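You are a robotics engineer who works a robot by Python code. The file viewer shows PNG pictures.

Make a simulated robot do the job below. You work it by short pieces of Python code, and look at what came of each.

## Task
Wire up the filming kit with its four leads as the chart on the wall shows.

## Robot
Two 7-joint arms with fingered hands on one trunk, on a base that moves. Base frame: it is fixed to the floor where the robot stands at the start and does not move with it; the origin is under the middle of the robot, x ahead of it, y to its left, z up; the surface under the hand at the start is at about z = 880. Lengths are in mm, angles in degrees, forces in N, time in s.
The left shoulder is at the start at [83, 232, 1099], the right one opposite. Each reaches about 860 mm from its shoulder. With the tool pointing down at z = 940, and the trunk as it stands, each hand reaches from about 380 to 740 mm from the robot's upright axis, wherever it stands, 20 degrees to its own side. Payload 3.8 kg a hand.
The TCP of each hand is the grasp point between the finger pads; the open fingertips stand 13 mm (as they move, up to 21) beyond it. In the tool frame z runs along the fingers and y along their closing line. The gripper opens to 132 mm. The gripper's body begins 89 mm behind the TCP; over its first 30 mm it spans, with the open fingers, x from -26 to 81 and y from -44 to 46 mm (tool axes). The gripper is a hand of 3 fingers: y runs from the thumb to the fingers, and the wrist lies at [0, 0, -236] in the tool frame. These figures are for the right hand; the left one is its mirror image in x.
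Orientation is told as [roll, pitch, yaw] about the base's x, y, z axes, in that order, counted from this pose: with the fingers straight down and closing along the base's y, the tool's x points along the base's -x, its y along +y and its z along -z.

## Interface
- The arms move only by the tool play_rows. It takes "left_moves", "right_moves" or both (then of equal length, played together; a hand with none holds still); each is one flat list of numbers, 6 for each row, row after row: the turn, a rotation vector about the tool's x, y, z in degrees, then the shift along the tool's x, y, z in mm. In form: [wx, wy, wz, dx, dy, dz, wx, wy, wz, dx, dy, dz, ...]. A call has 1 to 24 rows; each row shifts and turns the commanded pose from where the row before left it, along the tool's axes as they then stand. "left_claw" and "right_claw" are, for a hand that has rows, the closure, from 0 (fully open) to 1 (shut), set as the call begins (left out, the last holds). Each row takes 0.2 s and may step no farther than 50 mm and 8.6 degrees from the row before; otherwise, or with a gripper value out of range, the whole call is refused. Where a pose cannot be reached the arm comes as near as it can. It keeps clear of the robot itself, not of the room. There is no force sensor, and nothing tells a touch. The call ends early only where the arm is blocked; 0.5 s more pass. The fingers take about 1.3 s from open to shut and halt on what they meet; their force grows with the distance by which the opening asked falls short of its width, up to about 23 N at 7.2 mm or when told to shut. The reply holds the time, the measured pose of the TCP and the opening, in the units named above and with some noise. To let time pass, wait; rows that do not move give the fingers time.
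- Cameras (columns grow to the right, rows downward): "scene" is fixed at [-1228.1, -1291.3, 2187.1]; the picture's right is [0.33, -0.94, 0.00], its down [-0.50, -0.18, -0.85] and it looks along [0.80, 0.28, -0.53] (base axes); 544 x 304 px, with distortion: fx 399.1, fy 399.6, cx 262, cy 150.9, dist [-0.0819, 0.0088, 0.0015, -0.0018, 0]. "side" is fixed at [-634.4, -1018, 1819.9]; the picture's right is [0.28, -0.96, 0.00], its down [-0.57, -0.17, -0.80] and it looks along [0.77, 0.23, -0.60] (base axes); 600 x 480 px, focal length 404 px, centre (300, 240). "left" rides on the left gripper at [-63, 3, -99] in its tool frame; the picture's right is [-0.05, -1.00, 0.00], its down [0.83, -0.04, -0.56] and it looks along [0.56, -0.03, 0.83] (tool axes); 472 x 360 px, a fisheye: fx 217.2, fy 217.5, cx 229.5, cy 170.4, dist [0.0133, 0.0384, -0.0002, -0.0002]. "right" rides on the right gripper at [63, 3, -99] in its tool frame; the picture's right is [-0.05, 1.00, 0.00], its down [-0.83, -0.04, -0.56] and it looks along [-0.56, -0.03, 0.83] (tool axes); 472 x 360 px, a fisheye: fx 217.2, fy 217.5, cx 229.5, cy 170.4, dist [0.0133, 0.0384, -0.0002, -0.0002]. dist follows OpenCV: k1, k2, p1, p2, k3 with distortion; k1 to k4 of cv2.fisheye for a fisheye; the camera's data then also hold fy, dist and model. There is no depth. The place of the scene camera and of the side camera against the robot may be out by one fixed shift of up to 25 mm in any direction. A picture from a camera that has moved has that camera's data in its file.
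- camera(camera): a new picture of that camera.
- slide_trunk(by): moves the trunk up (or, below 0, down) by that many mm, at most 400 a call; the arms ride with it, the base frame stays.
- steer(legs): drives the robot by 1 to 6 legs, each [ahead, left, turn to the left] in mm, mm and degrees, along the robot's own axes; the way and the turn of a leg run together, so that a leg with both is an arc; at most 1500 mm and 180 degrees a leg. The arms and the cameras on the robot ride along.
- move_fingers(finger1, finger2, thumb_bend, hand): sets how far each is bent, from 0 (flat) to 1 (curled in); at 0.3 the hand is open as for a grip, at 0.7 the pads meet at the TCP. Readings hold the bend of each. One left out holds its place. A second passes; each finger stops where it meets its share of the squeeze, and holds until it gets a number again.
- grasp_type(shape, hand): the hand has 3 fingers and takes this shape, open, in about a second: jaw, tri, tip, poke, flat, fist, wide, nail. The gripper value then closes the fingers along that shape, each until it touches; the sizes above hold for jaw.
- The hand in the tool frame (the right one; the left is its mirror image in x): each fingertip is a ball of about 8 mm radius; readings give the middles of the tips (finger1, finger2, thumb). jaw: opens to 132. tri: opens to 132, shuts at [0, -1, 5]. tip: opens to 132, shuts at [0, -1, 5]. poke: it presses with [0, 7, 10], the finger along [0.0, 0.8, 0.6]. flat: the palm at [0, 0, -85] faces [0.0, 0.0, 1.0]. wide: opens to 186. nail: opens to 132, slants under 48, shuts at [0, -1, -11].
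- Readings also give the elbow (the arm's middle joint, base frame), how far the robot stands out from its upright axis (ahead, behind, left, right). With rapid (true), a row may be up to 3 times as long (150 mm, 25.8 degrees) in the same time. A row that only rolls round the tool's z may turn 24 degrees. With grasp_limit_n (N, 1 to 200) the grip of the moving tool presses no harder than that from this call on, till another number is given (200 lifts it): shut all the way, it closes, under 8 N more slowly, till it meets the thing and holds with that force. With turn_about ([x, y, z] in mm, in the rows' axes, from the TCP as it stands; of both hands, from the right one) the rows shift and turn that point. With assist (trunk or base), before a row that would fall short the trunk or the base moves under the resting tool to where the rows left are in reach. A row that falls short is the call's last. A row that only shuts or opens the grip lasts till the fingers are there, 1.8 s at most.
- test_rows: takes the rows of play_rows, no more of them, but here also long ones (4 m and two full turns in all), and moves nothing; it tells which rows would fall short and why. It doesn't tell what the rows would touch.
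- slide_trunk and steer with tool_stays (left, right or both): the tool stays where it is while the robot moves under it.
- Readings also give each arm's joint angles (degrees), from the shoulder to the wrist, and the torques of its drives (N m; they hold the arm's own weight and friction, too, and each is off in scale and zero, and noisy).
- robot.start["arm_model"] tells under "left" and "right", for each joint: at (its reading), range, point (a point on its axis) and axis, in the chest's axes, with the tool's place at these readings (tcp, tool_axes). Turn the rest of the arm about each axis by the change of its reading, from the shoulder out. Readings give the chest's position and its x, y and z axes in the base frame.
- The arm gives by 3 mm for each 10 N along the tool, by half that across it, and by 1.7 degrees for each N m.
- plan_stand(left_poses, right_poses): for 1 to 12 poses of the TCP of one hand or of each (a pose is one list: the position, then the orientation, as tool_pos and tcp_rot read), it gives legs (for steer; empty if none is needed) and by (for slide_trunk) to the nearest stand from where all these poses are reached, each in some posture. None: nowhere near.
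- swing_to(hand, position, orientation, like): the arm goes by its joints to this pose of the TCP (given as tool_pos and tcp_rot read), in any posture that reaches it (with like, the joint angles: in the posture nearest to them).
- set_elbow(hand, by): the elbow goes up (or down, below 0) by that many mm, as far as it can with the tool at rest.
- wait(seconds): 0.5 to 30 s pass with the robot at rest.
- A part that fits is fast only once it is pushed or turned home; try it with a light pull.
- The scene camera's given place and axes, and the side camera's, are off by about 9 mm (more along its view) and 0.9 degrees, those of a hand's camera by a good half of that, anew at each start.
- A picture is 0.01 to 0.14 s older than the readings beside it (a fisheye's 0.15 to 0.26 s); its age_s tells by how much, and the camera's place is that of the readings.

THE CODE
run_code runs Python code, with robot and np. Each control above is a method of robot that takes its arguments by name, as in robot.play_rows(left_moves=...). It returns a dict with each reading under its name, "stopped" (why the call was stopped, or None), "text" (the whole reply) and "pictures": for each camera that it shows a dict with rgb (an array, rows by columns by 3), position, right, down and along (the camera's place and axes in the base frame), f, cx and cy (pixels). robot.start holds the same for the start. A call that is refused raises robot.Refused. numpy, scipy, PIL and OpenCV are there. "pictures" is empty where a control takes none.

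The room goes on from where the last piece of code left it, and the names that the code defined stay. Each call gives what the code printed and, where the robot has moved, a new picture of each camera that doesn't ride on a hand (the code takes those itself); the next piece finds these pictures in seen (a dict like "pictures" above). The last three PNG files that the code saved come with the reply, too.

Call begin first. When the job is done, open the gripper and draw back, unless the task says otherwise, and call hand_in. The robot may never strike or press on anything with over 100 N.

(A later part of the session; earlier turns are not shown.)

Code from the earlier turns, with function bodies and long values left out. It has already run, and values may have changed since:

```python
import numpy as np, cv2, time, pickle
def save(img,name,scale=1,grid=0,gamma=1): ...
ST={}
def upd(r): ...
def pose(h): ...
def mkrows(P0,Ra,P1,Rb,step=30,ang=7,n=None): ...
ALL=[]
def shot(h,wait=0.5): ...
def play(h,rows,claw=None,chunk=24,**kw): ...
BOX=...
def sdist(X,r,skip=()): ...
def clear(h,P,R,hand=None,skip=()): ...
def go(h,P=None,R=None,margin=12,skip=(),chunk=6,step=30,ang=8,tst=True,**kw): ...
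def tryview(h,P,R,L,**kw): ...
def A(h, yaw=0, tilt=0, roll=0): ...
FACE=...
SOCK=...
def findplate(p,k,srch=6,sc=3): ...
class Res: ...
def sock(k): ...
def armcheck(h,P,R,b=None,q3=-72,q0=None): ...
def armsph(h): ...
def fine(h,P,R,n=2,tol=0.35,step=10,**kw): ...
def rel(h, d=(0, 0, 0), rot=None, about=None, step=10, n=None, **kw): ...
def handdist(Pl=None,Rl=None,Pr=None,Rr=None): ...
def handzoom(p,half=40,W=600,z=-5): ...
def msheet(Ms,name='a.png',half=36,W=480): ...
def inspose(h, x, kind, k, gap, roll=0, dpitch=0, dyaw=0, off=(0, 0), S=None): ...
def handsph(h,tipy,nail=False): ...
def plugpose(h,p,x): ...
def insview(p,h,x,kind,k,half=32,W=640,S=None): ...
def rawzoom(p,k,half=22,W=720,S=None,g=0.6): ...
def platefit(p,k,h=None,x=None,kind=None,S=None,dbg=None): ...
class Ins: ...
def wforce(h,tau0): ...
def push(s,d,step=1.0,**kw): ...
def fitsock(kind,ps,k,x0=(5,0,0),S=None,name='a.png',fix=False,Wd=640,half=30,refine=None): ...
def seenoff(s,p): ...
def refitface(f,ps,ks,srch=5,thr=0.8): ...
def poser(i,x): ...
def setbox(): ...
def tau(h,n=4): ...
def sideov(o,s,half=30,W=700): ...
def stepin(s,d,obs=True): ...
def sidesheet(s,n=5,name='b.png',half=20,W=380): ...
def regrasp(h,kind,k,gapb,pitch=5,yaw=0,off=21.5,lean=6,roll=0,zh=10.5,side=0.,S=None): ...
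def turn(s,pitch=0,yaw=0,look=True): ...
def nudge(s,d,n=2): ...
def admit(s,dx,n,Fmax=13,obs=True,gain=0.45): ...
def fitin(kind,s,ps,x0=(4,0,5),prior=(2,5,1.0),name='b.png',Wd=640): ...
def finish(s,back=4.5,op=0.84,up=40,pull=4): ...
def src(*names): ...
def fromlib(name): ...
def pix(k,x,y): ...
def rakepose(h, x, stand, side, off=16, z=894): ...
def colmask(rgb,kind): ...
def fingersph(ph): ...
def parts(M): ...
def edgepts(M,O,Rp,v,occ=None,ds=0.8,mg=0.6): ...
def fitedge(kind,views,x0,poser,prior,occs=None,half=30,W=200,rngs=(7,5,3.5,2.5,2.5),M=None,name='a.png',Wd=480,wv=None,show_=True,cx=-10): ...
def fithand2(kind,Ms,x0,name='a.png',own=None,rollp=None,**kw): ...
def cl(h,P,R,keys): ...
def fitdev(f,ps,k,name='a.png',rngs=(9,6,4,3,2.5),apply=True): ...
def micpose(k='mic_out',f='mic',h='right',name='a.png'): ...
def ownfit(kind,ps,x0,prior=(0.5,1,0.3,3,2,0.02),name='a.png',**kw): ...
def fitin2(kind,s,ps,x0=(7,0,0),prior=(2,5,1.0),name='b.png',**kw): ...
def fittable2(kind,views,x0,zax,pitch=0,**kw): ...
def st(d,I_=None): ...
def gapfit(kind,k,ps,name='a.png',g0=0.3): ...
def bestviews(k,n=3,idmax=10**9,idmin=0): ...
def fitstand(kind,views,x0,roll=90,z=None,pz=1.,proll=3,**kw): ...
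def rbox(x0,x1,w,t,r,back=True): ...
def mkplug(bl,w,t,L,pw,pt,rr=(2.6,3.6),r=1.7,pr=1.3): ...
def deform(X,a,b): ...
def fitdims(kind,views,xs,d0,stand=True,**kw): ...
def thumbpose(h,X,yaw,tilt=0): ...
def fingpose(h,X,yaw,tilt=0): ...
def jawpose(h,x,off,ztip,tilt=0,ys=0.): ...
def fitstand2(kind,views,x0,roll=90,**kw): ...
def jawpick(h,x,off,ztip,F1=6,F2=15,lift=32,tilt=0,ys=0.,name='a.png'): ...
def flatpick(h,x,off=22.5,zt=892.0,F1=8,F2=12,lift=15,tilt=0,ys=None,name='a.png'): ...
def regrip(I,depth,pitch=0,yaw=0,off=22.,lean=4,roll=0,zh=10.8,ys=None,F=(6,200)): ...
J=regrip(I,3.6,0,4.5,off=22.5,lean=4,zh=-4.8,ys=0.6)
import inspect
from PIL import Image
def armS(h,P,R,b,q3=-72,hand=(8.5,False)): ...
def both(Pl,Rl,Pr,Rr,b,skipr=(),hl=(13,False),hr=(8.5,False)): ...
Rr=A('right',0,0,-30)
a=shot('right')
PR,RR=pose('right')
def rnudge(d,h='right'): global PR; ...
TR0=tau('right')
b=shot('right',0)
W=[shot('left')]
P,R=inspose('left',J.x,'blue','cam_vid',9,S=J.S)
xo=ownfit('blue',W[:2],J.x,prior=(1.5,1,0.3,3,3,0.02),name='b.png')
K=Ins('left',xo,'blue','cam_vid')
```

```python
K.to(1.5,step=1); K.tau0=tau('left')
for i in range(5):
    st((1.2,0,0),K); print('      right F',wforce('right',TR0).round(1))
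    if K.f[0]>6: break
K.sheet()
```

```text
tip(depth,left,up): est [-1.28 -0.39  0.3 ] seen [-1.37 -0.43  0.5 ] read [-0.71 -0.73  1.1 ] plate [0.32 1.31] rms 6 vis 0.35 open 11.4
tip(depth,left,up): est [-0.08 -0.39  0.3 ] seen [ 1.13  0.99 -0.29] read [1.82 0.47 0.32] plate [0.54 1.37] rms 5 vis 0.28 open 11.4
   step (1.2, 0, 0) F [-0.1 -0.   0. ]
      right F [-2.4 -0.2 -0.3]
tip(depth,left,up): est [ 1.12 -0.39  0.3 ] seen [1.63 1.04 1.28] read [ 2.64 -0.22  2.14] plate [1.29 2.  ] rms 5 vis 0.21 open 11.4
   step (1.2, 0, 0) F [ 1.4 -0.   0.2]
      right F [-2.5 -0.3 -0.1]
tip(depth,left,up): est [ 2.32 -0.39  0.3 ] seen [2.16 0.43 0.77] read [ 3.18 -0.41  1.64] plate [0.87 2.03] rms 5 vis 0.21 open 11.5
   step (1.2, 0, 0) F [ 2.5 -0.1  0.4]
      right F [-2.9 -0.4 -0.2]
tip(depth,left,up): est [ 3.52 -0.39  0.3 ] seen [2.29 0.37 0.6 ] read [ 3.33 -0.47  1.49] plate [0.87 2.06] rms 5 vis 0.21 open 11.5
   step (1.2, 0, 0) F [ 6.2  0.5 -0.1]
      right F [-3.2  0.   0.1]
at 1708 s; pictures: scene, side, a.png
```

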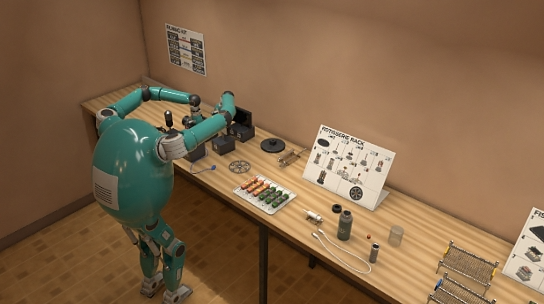

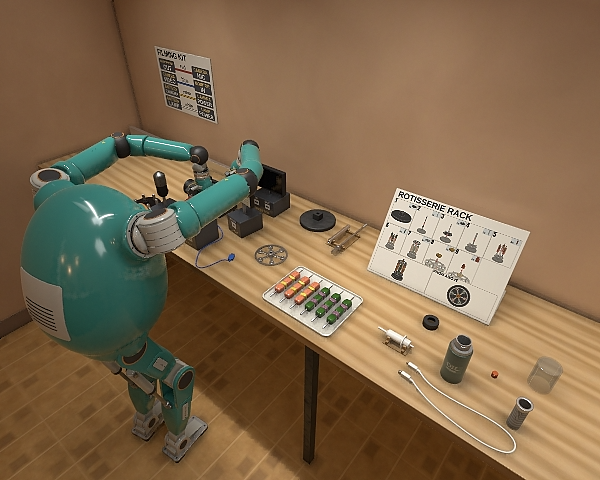

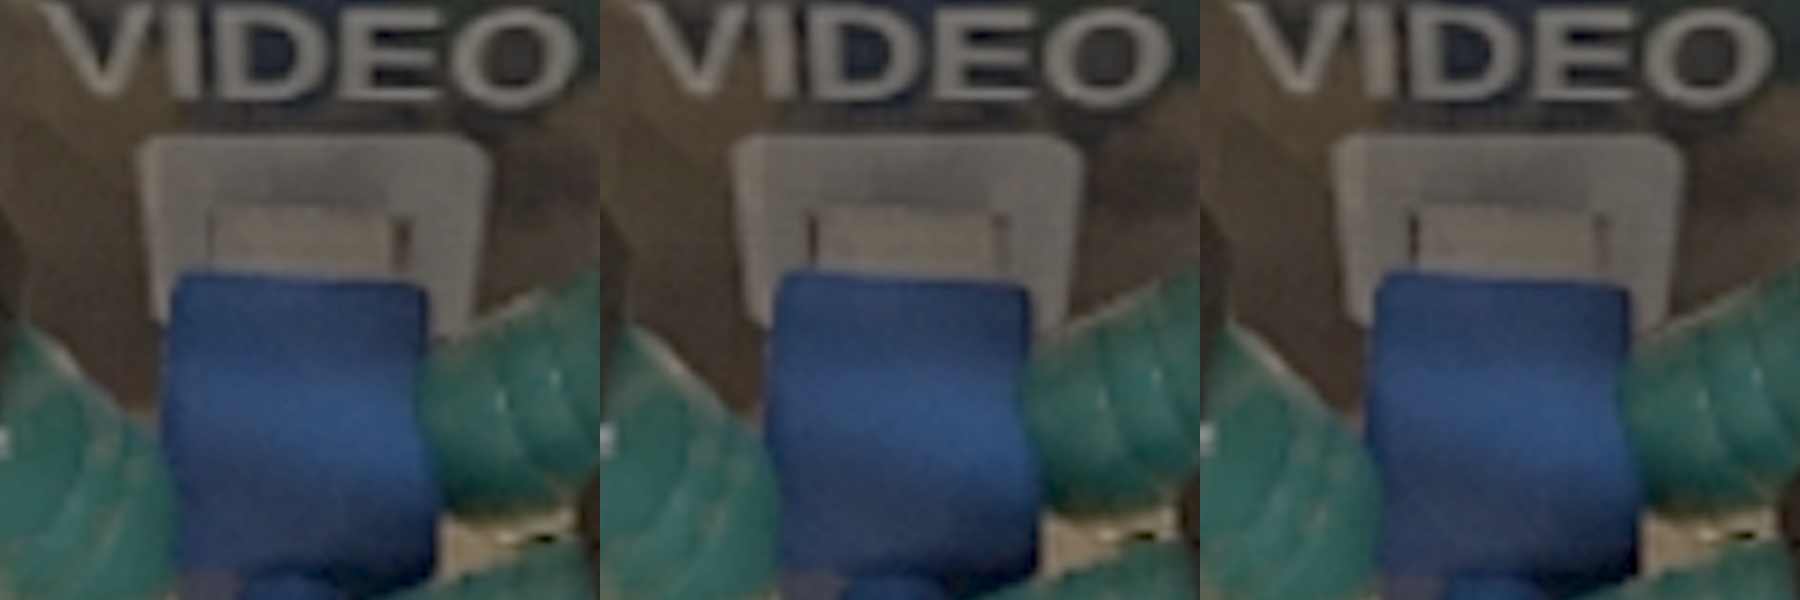

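```python
st((-3.2,0,0),K); st((0,0,-1.1),K)
for i in range(5):
    st((1.0,0,0),K)
    if K.f[0]>5: break
K.sheet()
```

```text
tip(depth,left,up): est [ 0.32 -0.39  0.3 ] seen [1.57 0.35 0.12] read [ 2.2  -0.43  0.66] plate [0.81 1.24] rms 5 vis 0.27 open 11.5
   step (-3.2, 0, 0) F [-0. -0. -0.]
tip(depth,left,up): est [ 0.32 -0.39 -0.8 ] seen [ 1.68  0.27 -0.91] read [ 2.34 -0.03 -0.32] plate [0.32 1.31] rms 6 vis 0.29 open 11.4
   step (0, 0, -1.1) F [0.2 0.  0.6]
tip(depth,left,up): est [ 1.32 -0.39 -0.8 ] seen [ 1.69  0.3  -0.91] read [ 2.34 -0.03 -0.32] plate [0.34 1.3 ] rms 6 vis 0.29 open 11.4
   step (1.0, 0, 0) F [ 0.3 -0.1  0.3]
tip(depth,left,up): est [ 2.32 -0.39 -0.8 ] seen [ 3.01  0.23 -1.21] read [ 3.63 -0.75 -0.69] plate [1.   1.22] rms 5 vis 0.27 open 11.4
   step (1.0, 0, 0) F [ 1.5 -0.2  1.1]
tip(depth,left,up): est [ 3.32 -0.39 -0.8 ] seen [ 3.61  0.41 -0.5 ] read [ 4.76 -0.13  0.5 ] plate [0.58 2.31] rms 5 vis 0.20 open 11.4
   step (1.0, 0, 0) F [2.8 0.4 1.2]
tip(depth,left,up): est [ 4.32 -0.39 -0.8 ] seen [ 3.99  0.19 -0.87] read [ 5.1  -0.32  0.09] plate [0.55 2.24] rms 5 vis 0.20 open 11.4
   step (1.0, 0, 0) F [ 3.8 -0.2  0.2]
tip(depth,left,up): est [ 5.32 -0.39 -0.8 ] seen [ 3.81  0.   -0.29] read [ 4.55 -0.89  0.32] plate [0.92 1.46] rms 6 vis 0.21 open 11.4
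   step (1.0, 0, 0) F [ 4.  -0.4  1. ]
at 1725 s; pictures: scene, side, a.png
```

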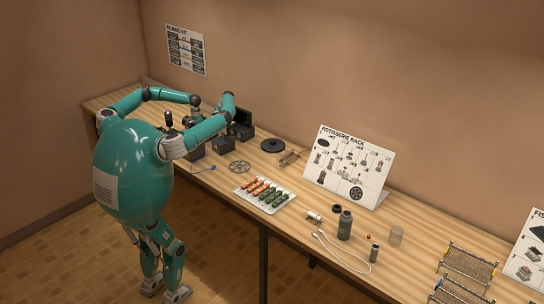

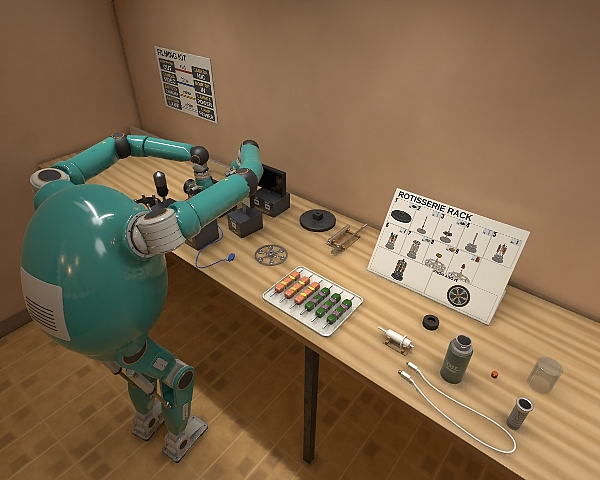

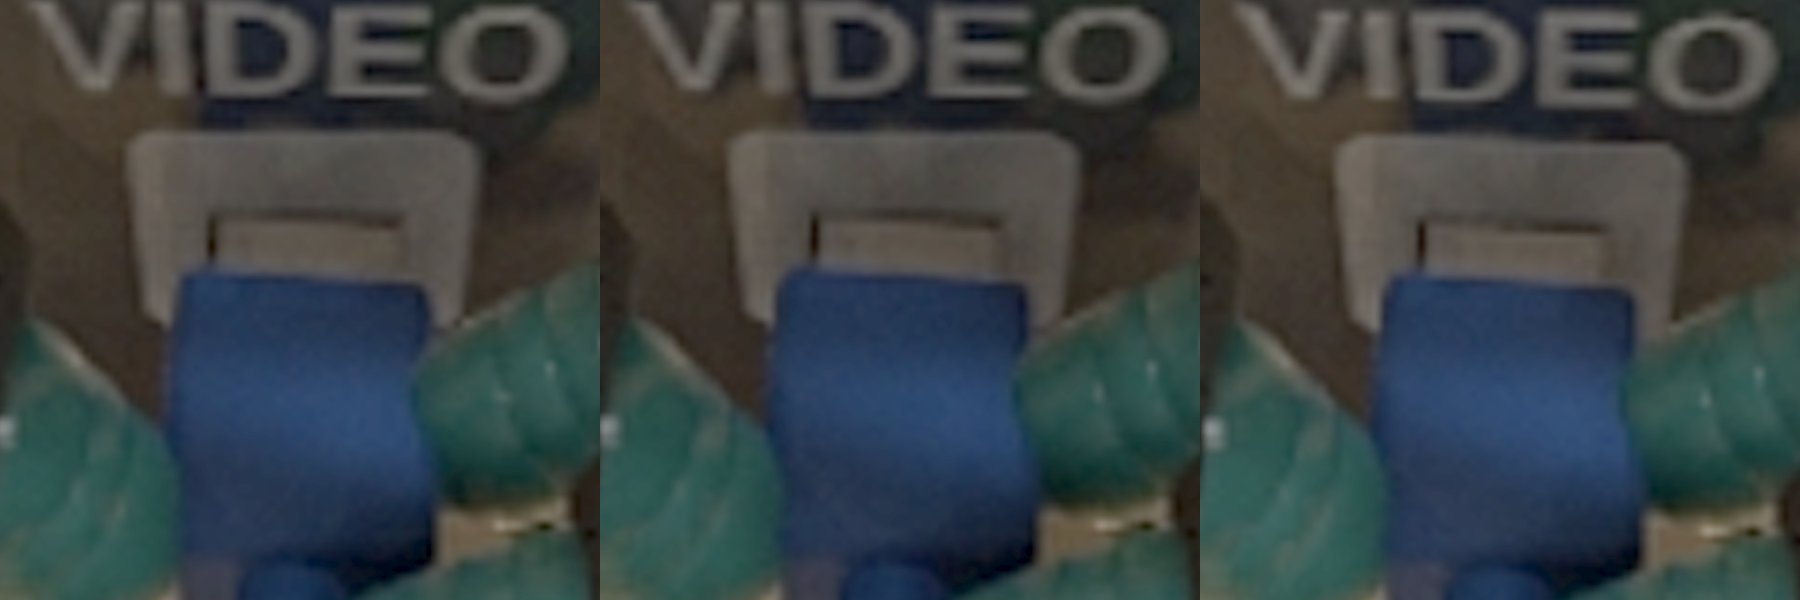

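```python
rnudge([-1.2,0,0])
st((0.5,0.4,-0.2),K)
for i in range(4):
    admit(K,1.2,1,Fmax=16,obs=False,gain=0.15); print('      right F',wforce('right',TR0).round(1),ST['left_fingertips'])
    if K.f[0]>11: break
K.sheet()
```

```text
R [812.   11.1 965.5] read [813.4  11.9 966.1] F [-4.3 -0.3  0.1]
tip(depth,left,up): est [ 5.82  0.01 -1.  ] seen [ 4.57  0.17 -0.48] read [ 4.79 -0.72 -0.32] plate [0.91 0.41] rms 6 vis 0.22 open 11.4
   step (0.5, 0.4, -0.2) F [ 6.  -0.3  0.6]
tip(depth,left,up): est [ 7.02  0.05 -1.09] seen [ 4.72  0.2  -0.31] read [ 4.89 -0.67 -0.19] plate [0.88 0.31] rms 7 vis 0.21 open 11.4
   step [ 1.2   0.05 -0.08] F [6.4 0.4 1.9]
      right F [-4.3 -0.5  0.2] [[-11.6, 10.4, 5.1], [12.3, 16.4, 5.2], [-0.5, -13.5, 4.8]]
tip(depth,left,up): est [ 8.22 -0.   -1.37] seen [ 4.98  0.25 -0.93] read [ 5.6  -1.58 -0.47] plate [1.86 1.18] rms 6 vis 0.21 open 11.4
   step [ 1.2  -0.06 -0.28] F [ 9.5 -0.   0.8]
      right F [-4.7 -0.4  0.1] [[-11.6, 10.4, 5.1], [12.3, 16.4, 5.2], [-0.5, -13.5, 4.8]]
tip(depth,left,up): est [ 9.42  0.   -1.48] seen [ 5.41  0.39 -1.44] read [ 6.13 -0.72 -0.86] plate [1.13 1.42] rms 6 vis 0.20 open 11.4
   step [ 1.2   0.01 -0.11] F [11.2  0.6 -0.1]
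      right F [-5.1 -0.6  0.3] [[-11.6, 10.4, 5.1], [12.3, 16.4, 5.2], [-0.5, -13.5, 4.8]]
at 1735 s; pictures: scene, side, a.png
```

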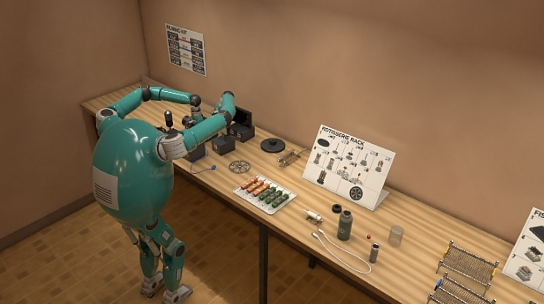

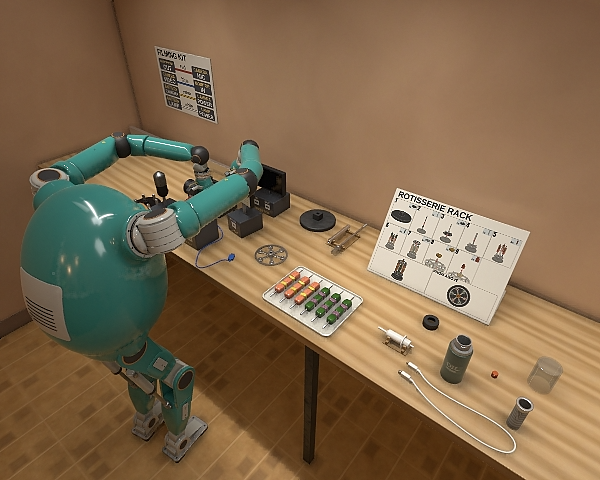

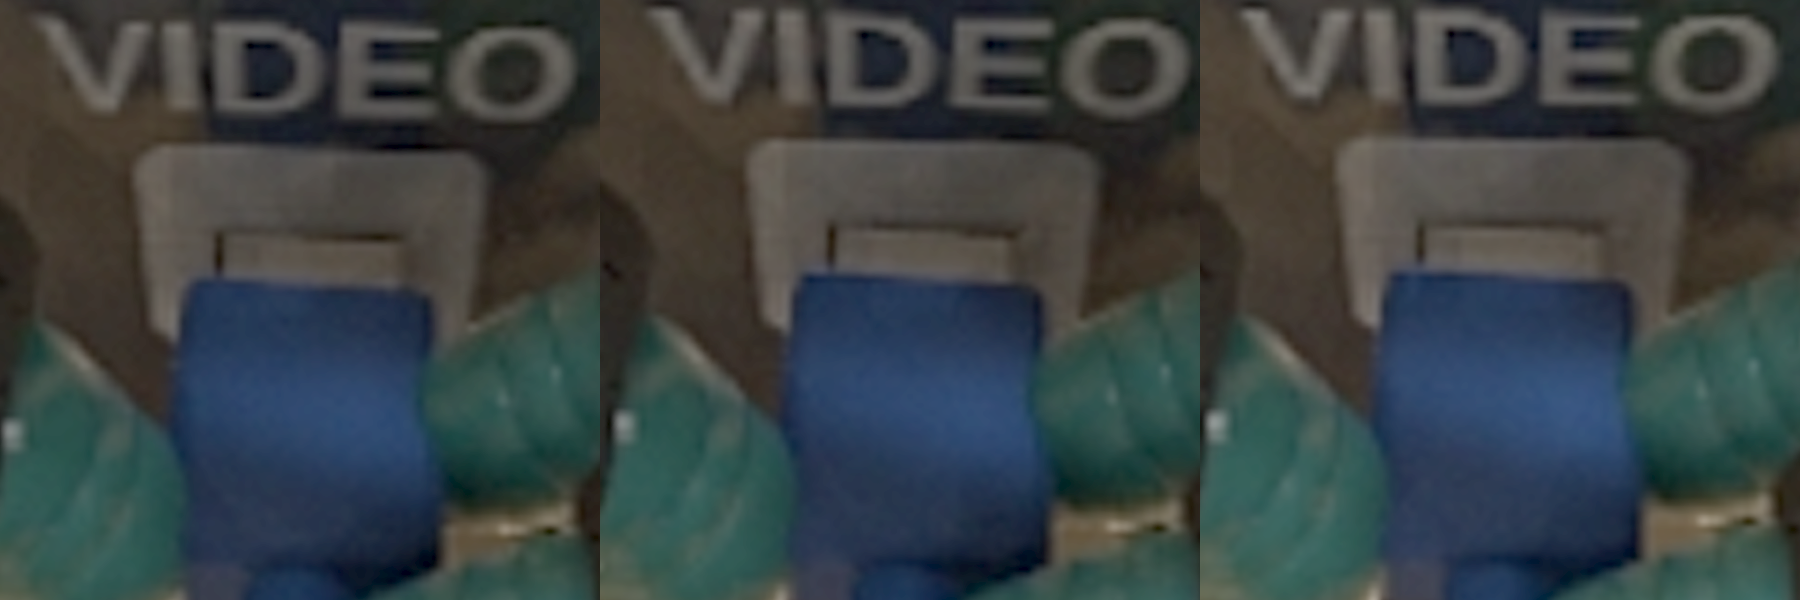

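```python
st((-1.2,0,0),K)
turn(K,pitch=2); turn(K,pitch=2)
K.sheet()
```

```text
tip(depth,left,up): est [ 8.22  0.   -1.48] seen [ 5.63  0.47 -1.67] read [ 6.03 -0.09 -1.34] plate [0.58 0.79] rms 7 vis 0.21 open 11.4
   step (-1.2, 0, 0) F [10.6 -0.1 -1.1]
tip(depth,left,up): est [ 8.27  0.   -1.19] seen [ 5.41  0.53 -0.7 ] read [ 5.63 -0.34 -0.53] plate [0.88 0.41] rms 5 vis 0.21 open 11.4
   force [8.3 0.4 0.4]
tip(depth,left,up): est [ 8.3  0.  -0.9] seen [ 5.46  0.54 -0.43] read [ 6.19 -0.43  0.25] plate [0.99 1.42] rms 4 vis 0.19 open 11.4
   force [ 8.9 -0.1  0.3]
at 1742 s; pictures: scene, side, a.png
```

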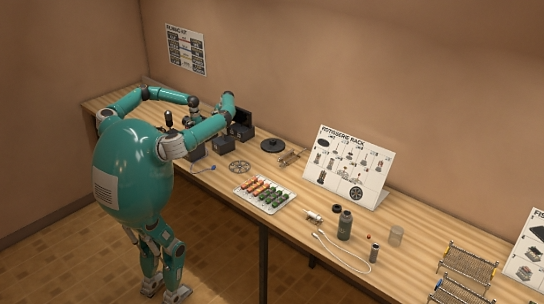

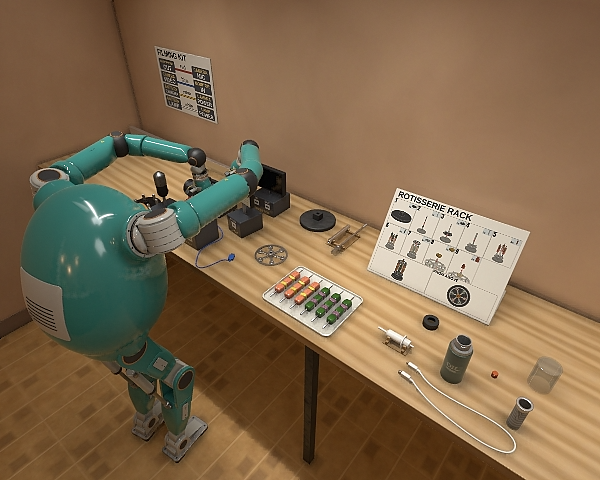

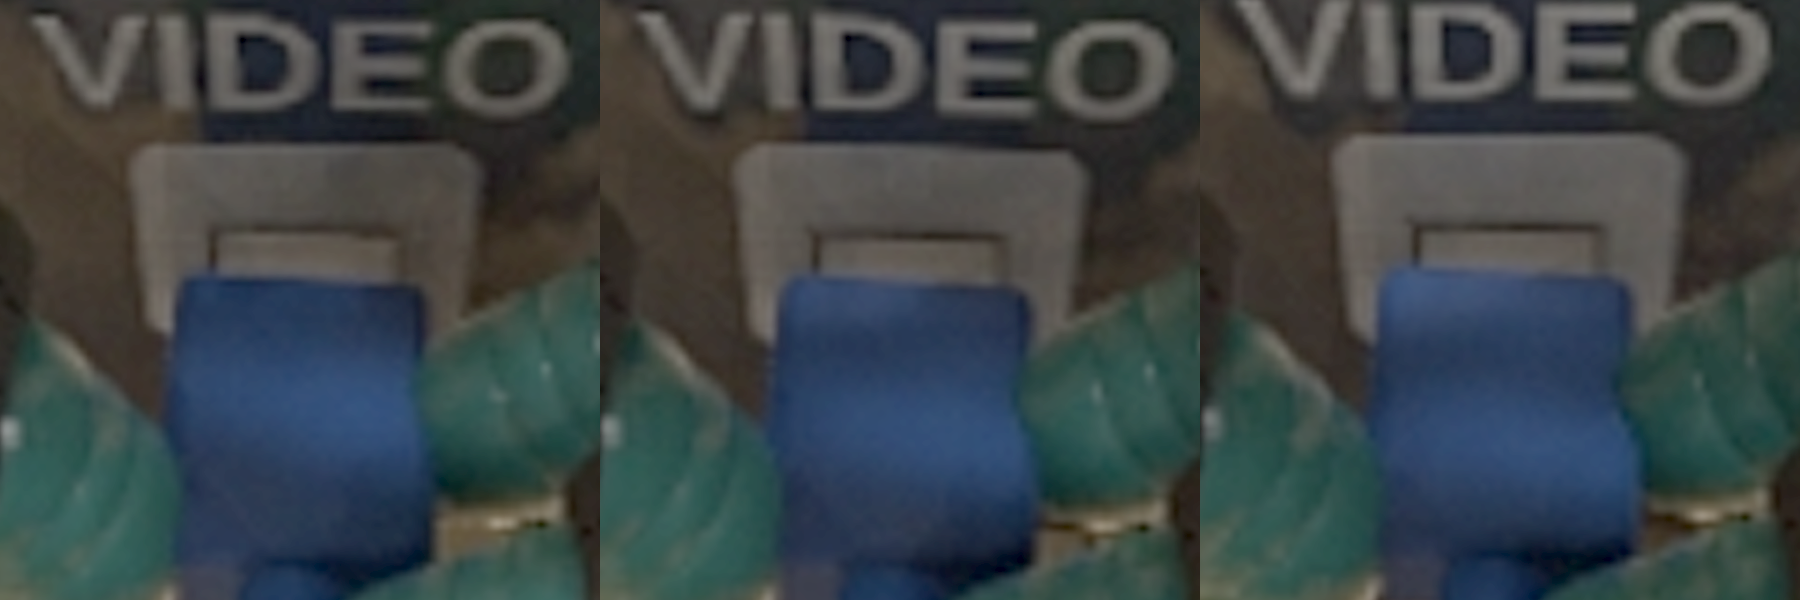

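```python
rnudge([-1.5,0,0]); K.f=wforce('left',K.tau0)
for i in range(5):
    f0=K.f[0]
    admit(K,1.2,1,Fmax=18,obs=False,gain=0.15); print('      right F',wforce('right',TR0).round(1),ST['left_fingertips'])
    if K.f[0]>17 or K.f[0]<f0-2: break
K.sheet()
```

```text
R [810.5  11.1 965.5] read [812.2  11.9 966.1] F [-8.3 -1.  -1. ]
tip(depth,left,up): est [ 9.5   0.   -0.91] seen [ 5.8   0.5  -0.62] read [ 6.62 -0.55  0.14] plate [1.08 1.61] rms 4 vis 0.18 open 11.4
   step [ 1.2  -0.   -0.01] F [11.7 -1.   0.1]
      right F [-7.8 -0.4 -1.2] [[-11.6, 10.4, 5.1], [12.3, 16.4, 5.2], [-0.5, -13.5, 4.8]]
tip(depth,left,up): est [10.7   0.16 -0.93] seen [ 6.6   0.48 -1.62] read [ 7.06  0.02 -1.18] plate [0.47 0.91] rms 4 vis 0.20 open 11.5
   step [ 1.2   0.16 -0.02] F [12.4 -1.3 -1. ]
      right F [-7.9 -0.7 -0.7] [[-11.6, 10.4, 5.1], [12.3, 16.4, 5.2], [-0.5, -13.5, 4.8]]
tip(depth,left,up): est [11.9   0.35 -0.78] seen [ 6.21  0.63 -0.8 ] read [ 6.96  0.22 -0.08] plate [0.42 1.49] rms 4 vis 0.17 open 11.5
   step [1.2  0.2  0.15] F [13.6 -0.2 -0.1]
      right F [-8.2 -0.6 -0.7] [[-11.6, 10.4, 5.1], [12.3, 16.4, 5.2], [-0.5, -13.5, 4.8]]
tip(depth,left,up): est [13.1   0.39 -0.77] seen [ 7.74  0.76 -1.59] read [ 8.36  0.19 -1.01] plate [0.58 1.23] rms 4 vis 0.16 open 11.5
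   step [1.2  0.03 0.02] F [16.2 -0.4 -1.1]
      right F [-8.7 -0.6 -0.6] [[-11.6, 10.4, 5.1], [12.3, 16.4, 5.2], [-0.5, -13.5, 4.8]]
tip(depth,left,up): est [14.3   0.45 -0.6 ] seen [ 7.88  0.74 -1.33] read [ 8.59  0.16 -0.67] plate [0.6  1.41] rms 4 vis 0.15 open 11.5
   step [1.2  0.06 0.16] F [16.9 -0.3 -0. ]
      right F [-8.7 -0.7 -0.7] [[-11.6, 10.4, 5.1], [12.3, 16.4, 5.2], [-0.5, -13.5, 4.8]]
at 1755 s; pictures: scene, side, a.png
```

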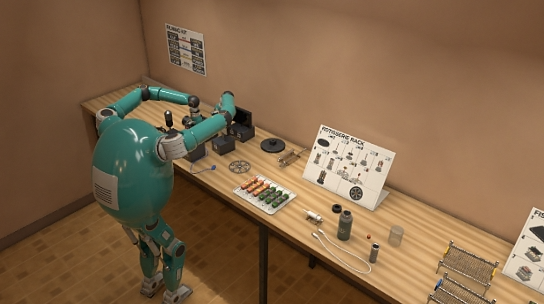

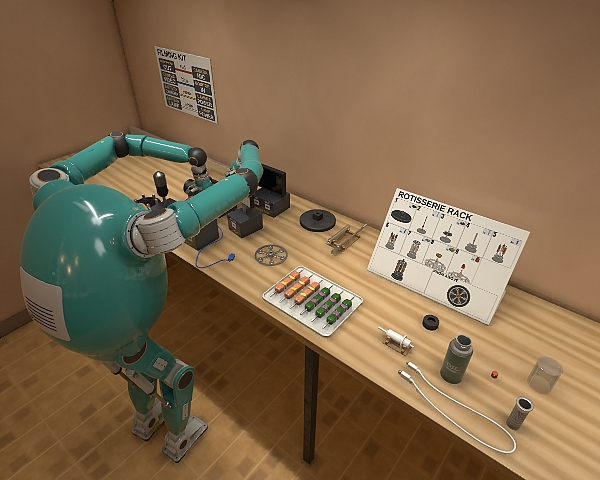

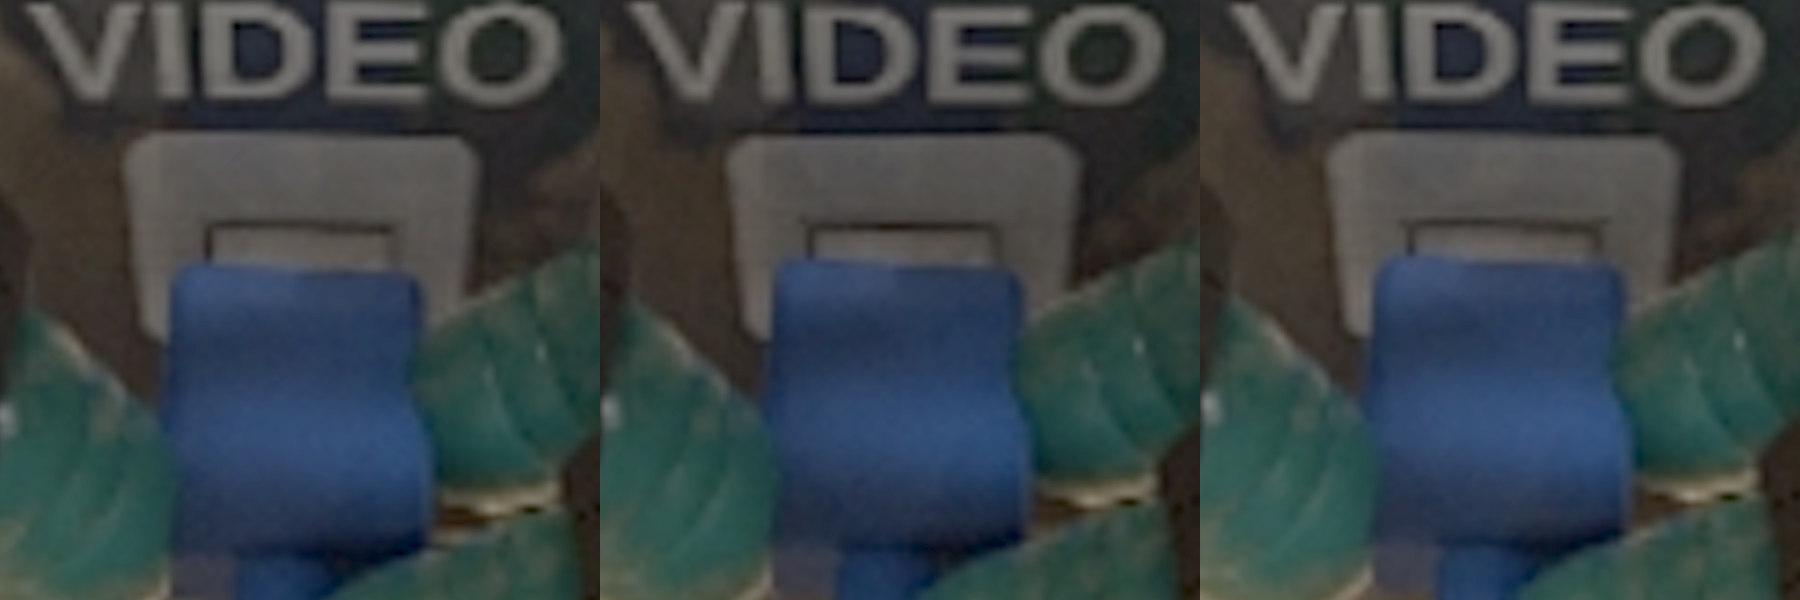

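```python
turn(K,yaw=1.0); turn(K,yaw=1.0); print('      right F',wforce('right',TR0).round(1),ST['left_fingertips'])
print(clear('left',*pose('left'),skip=('table',)))
K.sheet()
```

```text
tip(depth,left,up): est [14.29  0.7  -0.6 ] seen [ 8.15  0.84 -1.02] read [ 8.55 -0.13 -0.67] plate [0.99 0.77] rms 5 vis 0.16 open 11.5
   force [17.   0.3 -0.1]
tip(depth,left,up): est [14.28  0.95 -0.6 ] seen [ 8.21  0.89 -0.87] read [ 8.58  0.5  -0.53] plate [0.41 0.72] rms 4 vis 0.15 open 11.5
   force [15.9 -0.2 -0. ]
      right F [-8.6 -0.8 -0.7] [[-11.6, 10.4, 5.1], [12.3, 16.4, 5.2], [-0.5, -13.5, 4.8]]
(4.0, 'cam', [12, 13, 4])
at 1760 s; pictures: scene, side, a.png
```

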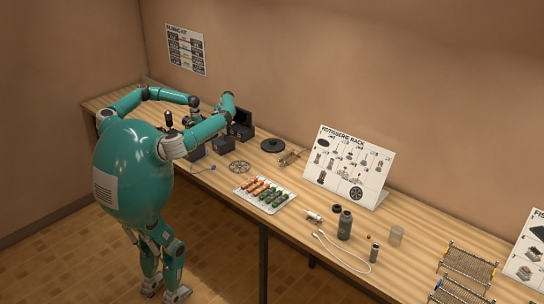

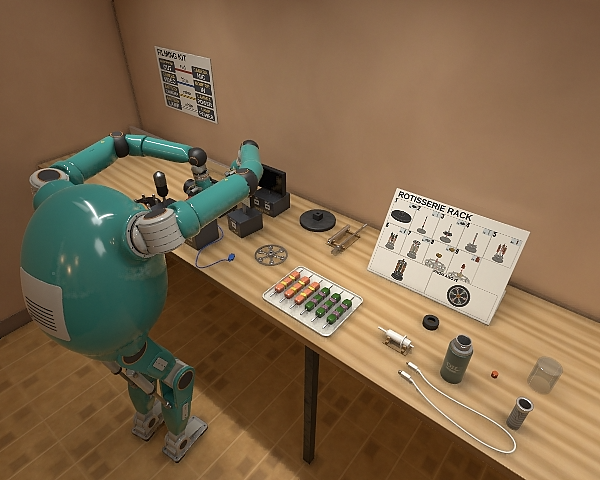

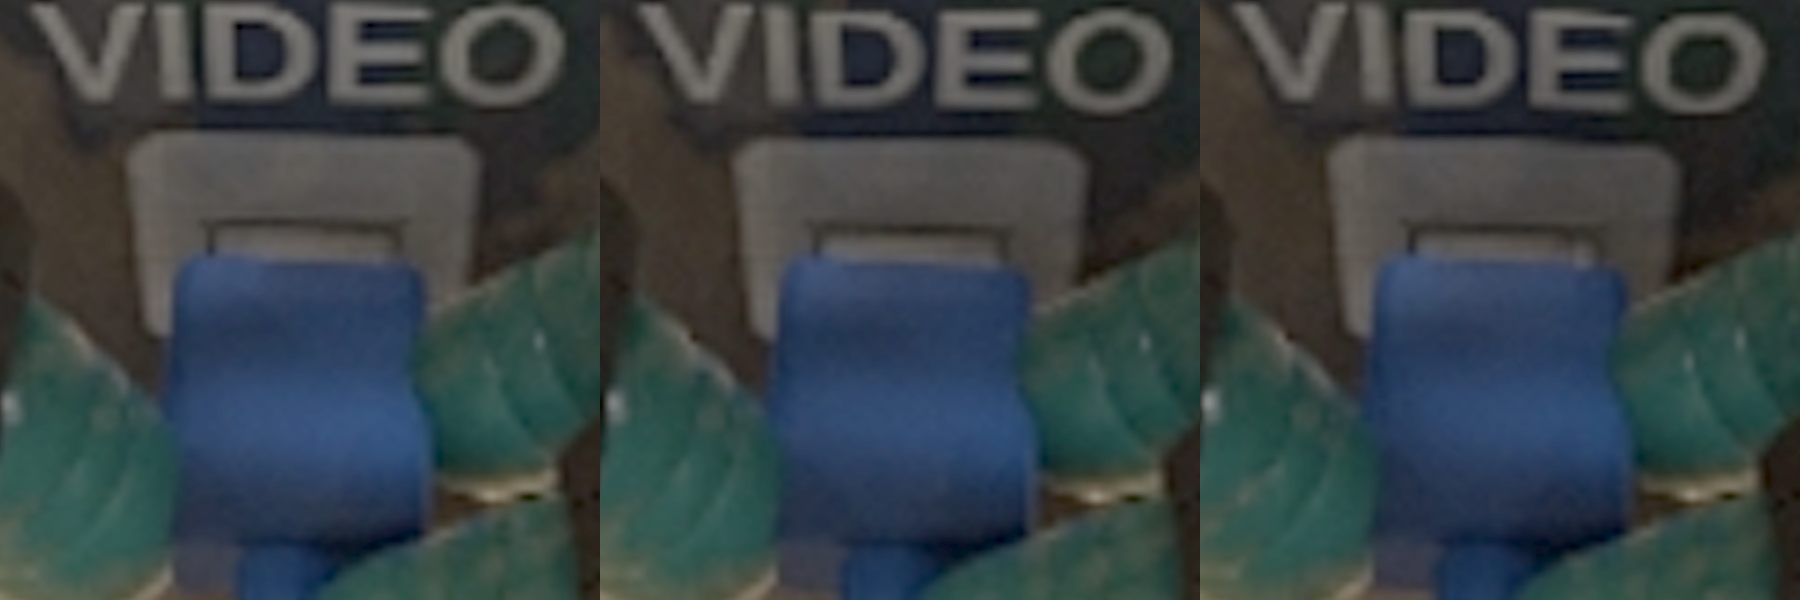

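```python
rnudge([-1.8,0,0]); K.f=wforce('left',K.tau0)
for i in range(5):
    f0=K.f[0]
    admit(K,1.2,1,Fmax=25,obs=False,gain=0.15); print('      right F',wforce('right',TR0).round(1),ST['left_fingertips'])
    if K.f[0]>23 or K.f[0]<f0-2: break
K.sheet()
```

```text
R [808.7  11.1 965.5] read [812.5  12.1 966.6] F [-12.3  -1.8   0.5]
tip(depth,left,up): est [15.48  0.95 -0.57] seen [10.09  0.84 -0.37] read [10.47  0.08 -0.05] plate [0.78 0.73] rms 5 vis 0.11 open 11.5
   step [1.2  0.01 0.03] F [14.5 -0.2 -0.4]
      right F [-12.2  -2.    0.9] [[-11.6, 10.4, 5.1], [12.3, 16.4, 5.2], [-0.5, -13.5, 4.8]]
tip(depth,left,up): est [16.68  0.99 -0.51] seen [12.12  1.39 -0.77] read [12.72  0.71 -0.27] plate [0.72 1.16] rms 3 vis 0.07 open 11.5
   step [1.2  0.03 0.06] F [13.2  0.3 -1.1]
      right F [-11.9  -2.1   0.8] [[-11.6, 10.4, 5.1], [12.3, 16.4, 5.2], [-0.5, -13.5, 4.8]]
tip(depth,left,up): est [17.88  0.94 -0.35] seen [12.33  1.37 -1.06] read [12.96  0.69 -0.53] plate [0.72 1.23] rms 3 vis 0.07 open 11.5
   step [ 1.2  -0.04  0.17] F [16.5 -0.1 -2.3]
      right F [-12.7  -2.    0.8] [[-11.6, 10.4, 5.1], [12.3, 16.4, 5.2], [-0.5, -13.5, 4.8]]
tip(depth,left,up): est [19.08  0.95 -0.01] seen [12.53  1.34 -0.92] read [13.19 -0.04 -0.42] plate [1.43 1.24] rms 4 vis 0.07 open 11.5
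   step [1.2  0.01 0.34] F [17.9 -1.  -1.2]
      right F [-12.8  -2.1   1.3] [[-11.6, 10.4, 5.1], [12.3, 16.4, 5.2], [-0.5, -13.5, 4.8]]
tip(depth,left,up): est [20.28  1.11  0.17] seen [13.01  1.37 -0.7 ] read [13.67  0.4  -0.18] plate [1.01 1.27] rms 3 vis 0.06 open 11.5
   step [1.2  0.15 0.17] F [19.4 -0.5 -0.8]
      right F [-13.   -2.1   1. ] [[-11.6, 10.4, 5.1], [12.3, 16.4, 5.2], [-0.5, -13.5, 4.8]]
at 1773 s; pictures: scene, side, a.png
```

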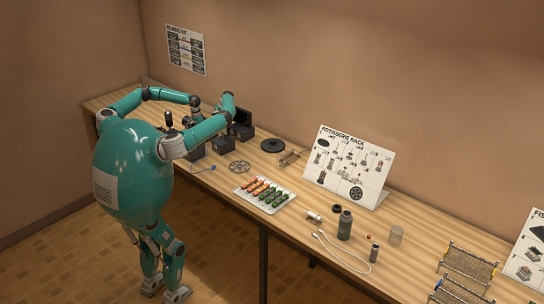

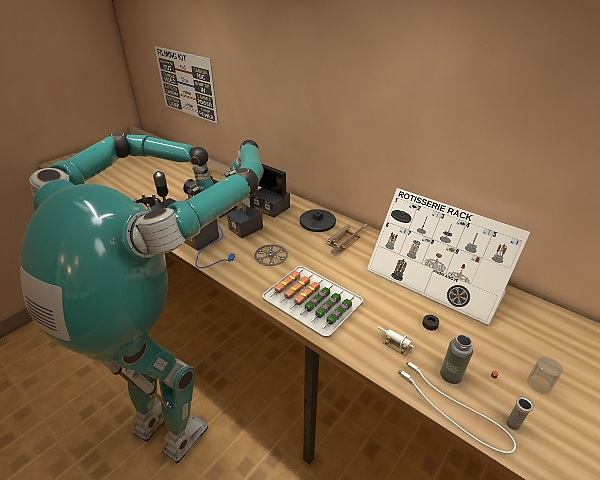

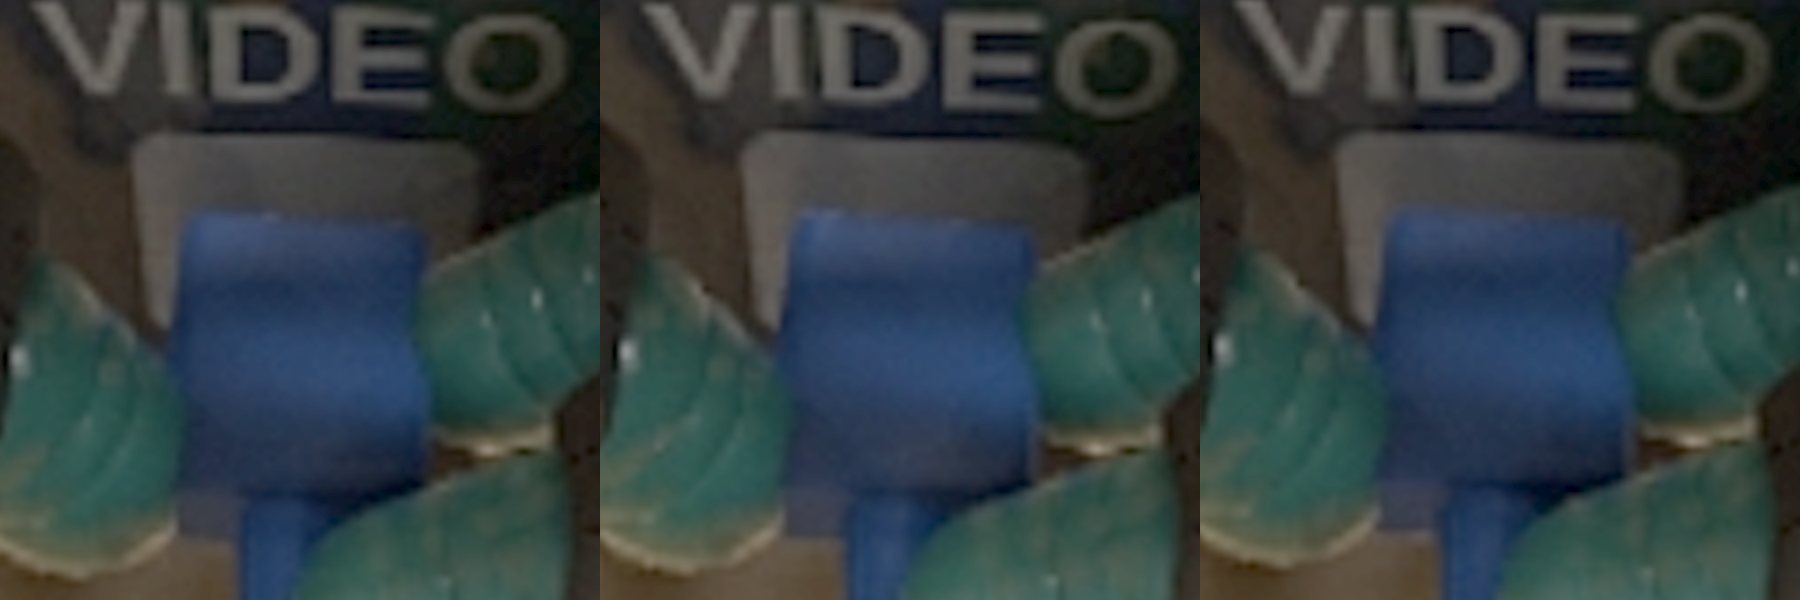

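```python
st((-3.5,0,0),K); rnudge([3,0,0]); st((-3,0,0),K); rnudge([3.5,0,0]); rnudge([3,0,0])
a=finish(K,back=1.5,op=0.80,up=45,pull=5)
save(np.hstack([handzoom(p,45,700)['rgb'] for p in (ALL[-2],a)]),'a.png',gamma=0.6)
```

```text
tip(depth,left,up): est [16.78  1.11  0.17] seen [11.84  1.15  0.47] read [12.27  0.09  0.79] plate [1.08 0.81] rms 3 vis 0.06 open 11.5
   step (-3.5, 0, 0) F [12.2 -0.4 -0.1]
   R [811.7  11.1 965.5] read [812.8  12.6 966.4] F [-8.5 -0.7 -0.8]
tip(depth,left,up): est [13.78  1.11  0.17] seen [11.87  1.36  0.47] read [13.17  0.31  1.57] plate [1.14 2.54] rms 3 vis 0.05 open 11.8
   step (-3, 0, 0) F [ 7.4 -0.1 -1.2]
   R [815.2  11.1 965.5] read [812.3  11.9 967. ] F [-2.2 -0.4  0.1]
   R [818.2  11.1 965.5] read [817.5  12.  966.4] F [ 0.  -0.4  0.5]
unload [3.5 1.  2. ]
pull [-0.   2.2  0.8]
pull [-2.4  1.9  1.5]
pull [-2.7  1.7  0.7]
pull [-5.1  1.7  2.1]
tip(depth,left,up): est [8.28 1.11 0.17] seen [10.72  1.66  1.14] read [11.45  1.19  1.79] plate [0.51 1.44] rms 3 vis 0.06 open 11.7
back [-0.3  1.2 -0.1]
at 1797 s; pictures: scene, side, a.png
```

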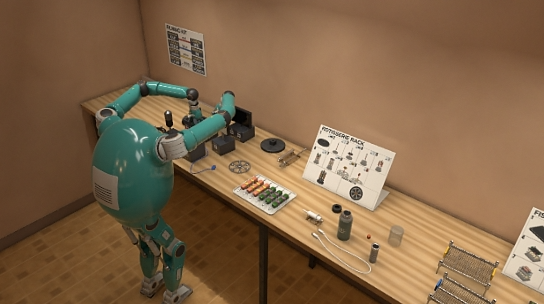

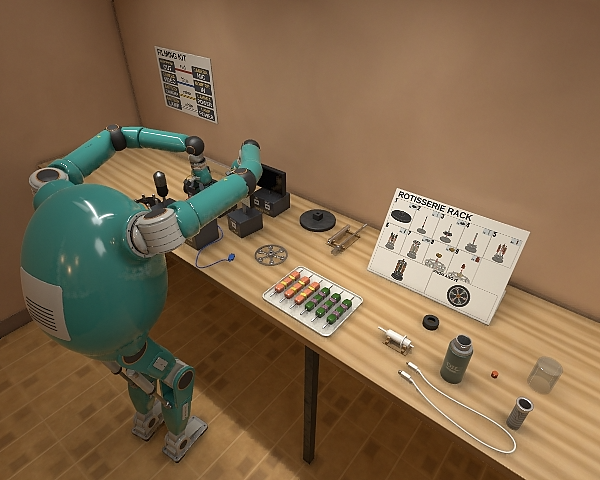

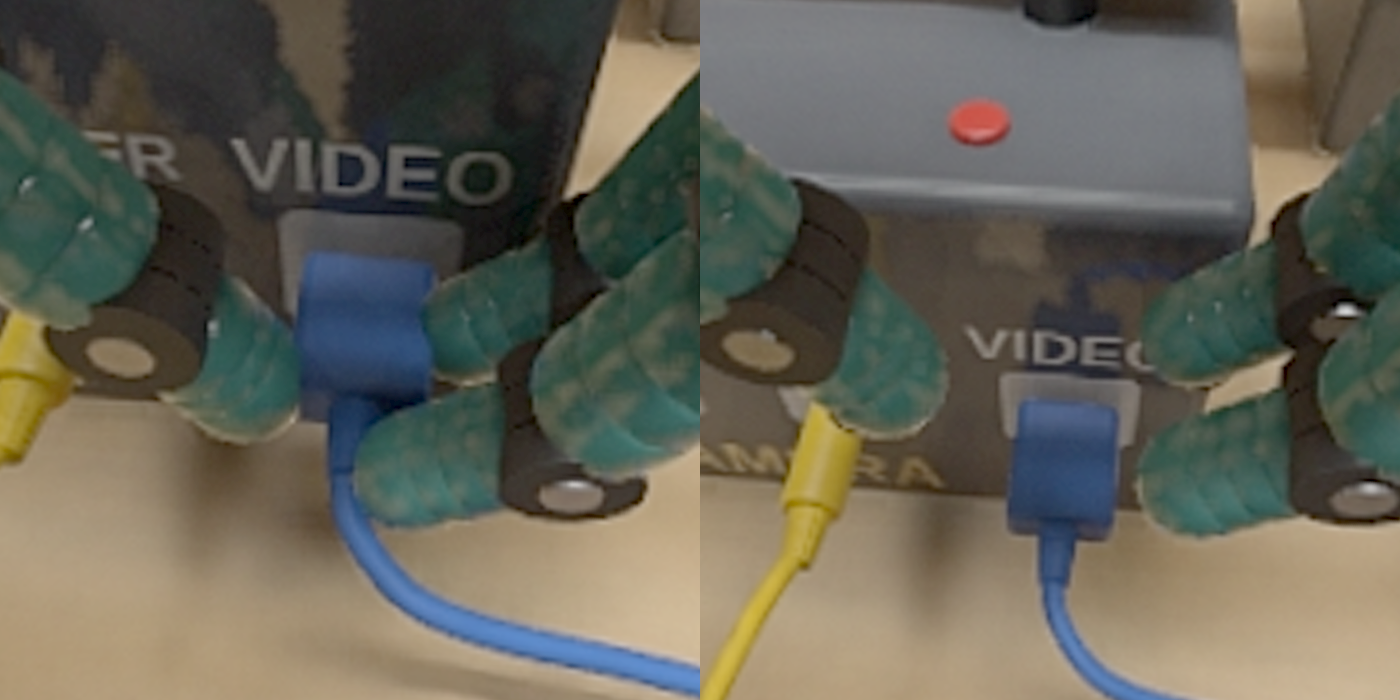

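```python
BOX['bplug']=(658.,684.,-8.,13.,919.5,930.5,1.9)
rel('left',[-5,0,70],step=15)
print(go('left',[600,40,1120],A('left',0,0,0)))
go('right',[818,8,1040],Rr,margin=2,step=10)
M1=[]
for P,R in [([800,-90,1045],Rr),([800,-132,1000],Rr),([803,-132,960],Rr)]:
    print(P,clear('right',P,R),armcheck('right',P,R))
    tryview('right',P,R,M1,margin=4)
Image.fromarray(np.hstack([p['rgb'] for p in M1[-2:]]).astype(np.uint8)).resize((1888,720),Image.LANCZOS).rotate(180).save('a.png')
```

```text
(47.3, 'michead', [0, -35, -12])
[800, -90, 1045] (27.6, 'panel', [63, -4, -101]) ([100, 52, -72, 67, 116, -73, -45], np.float64(0.0), [576.0, -404.0, 1221.0], 104, 'panel')
607 (26.5, 'panel', [63, -4, -101]) [ 737. -132. 1128.] [101, 52, -75, 67, 119, -72, -46] [ 576. -404. 1228.]
[800, -132, 1000] (7.1, 'panel', [70, 10, -110]) ([93, 57, -72, 71, 116, -70, -50], np.float64(0.0), [567.0, -437.0, 1200.0], 84, 'panel')
608 (7.1, 'panel', [70, 10, -110]) [ 739. -177. 1081.] [96, 57, -77, 71, 119, -68, -50] [ 566. -437. 1209.]
[803, -132, 960] (9.2, 'mon', [-12, 4, 2]) ([90, 55, -72, 70, 114, -67, -51], np.float64(0.0), [568.0, -435.0, 1178.0], 58, 'panel')
609 (8.2, 'panel', [70, 10, -110]) [ 741. -178. 1040.] [92, 56, -76, 70, 118, -65, -52] [ 567. -436. 1186.]
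at 1810 s; pictures: scene, side, a.png
```

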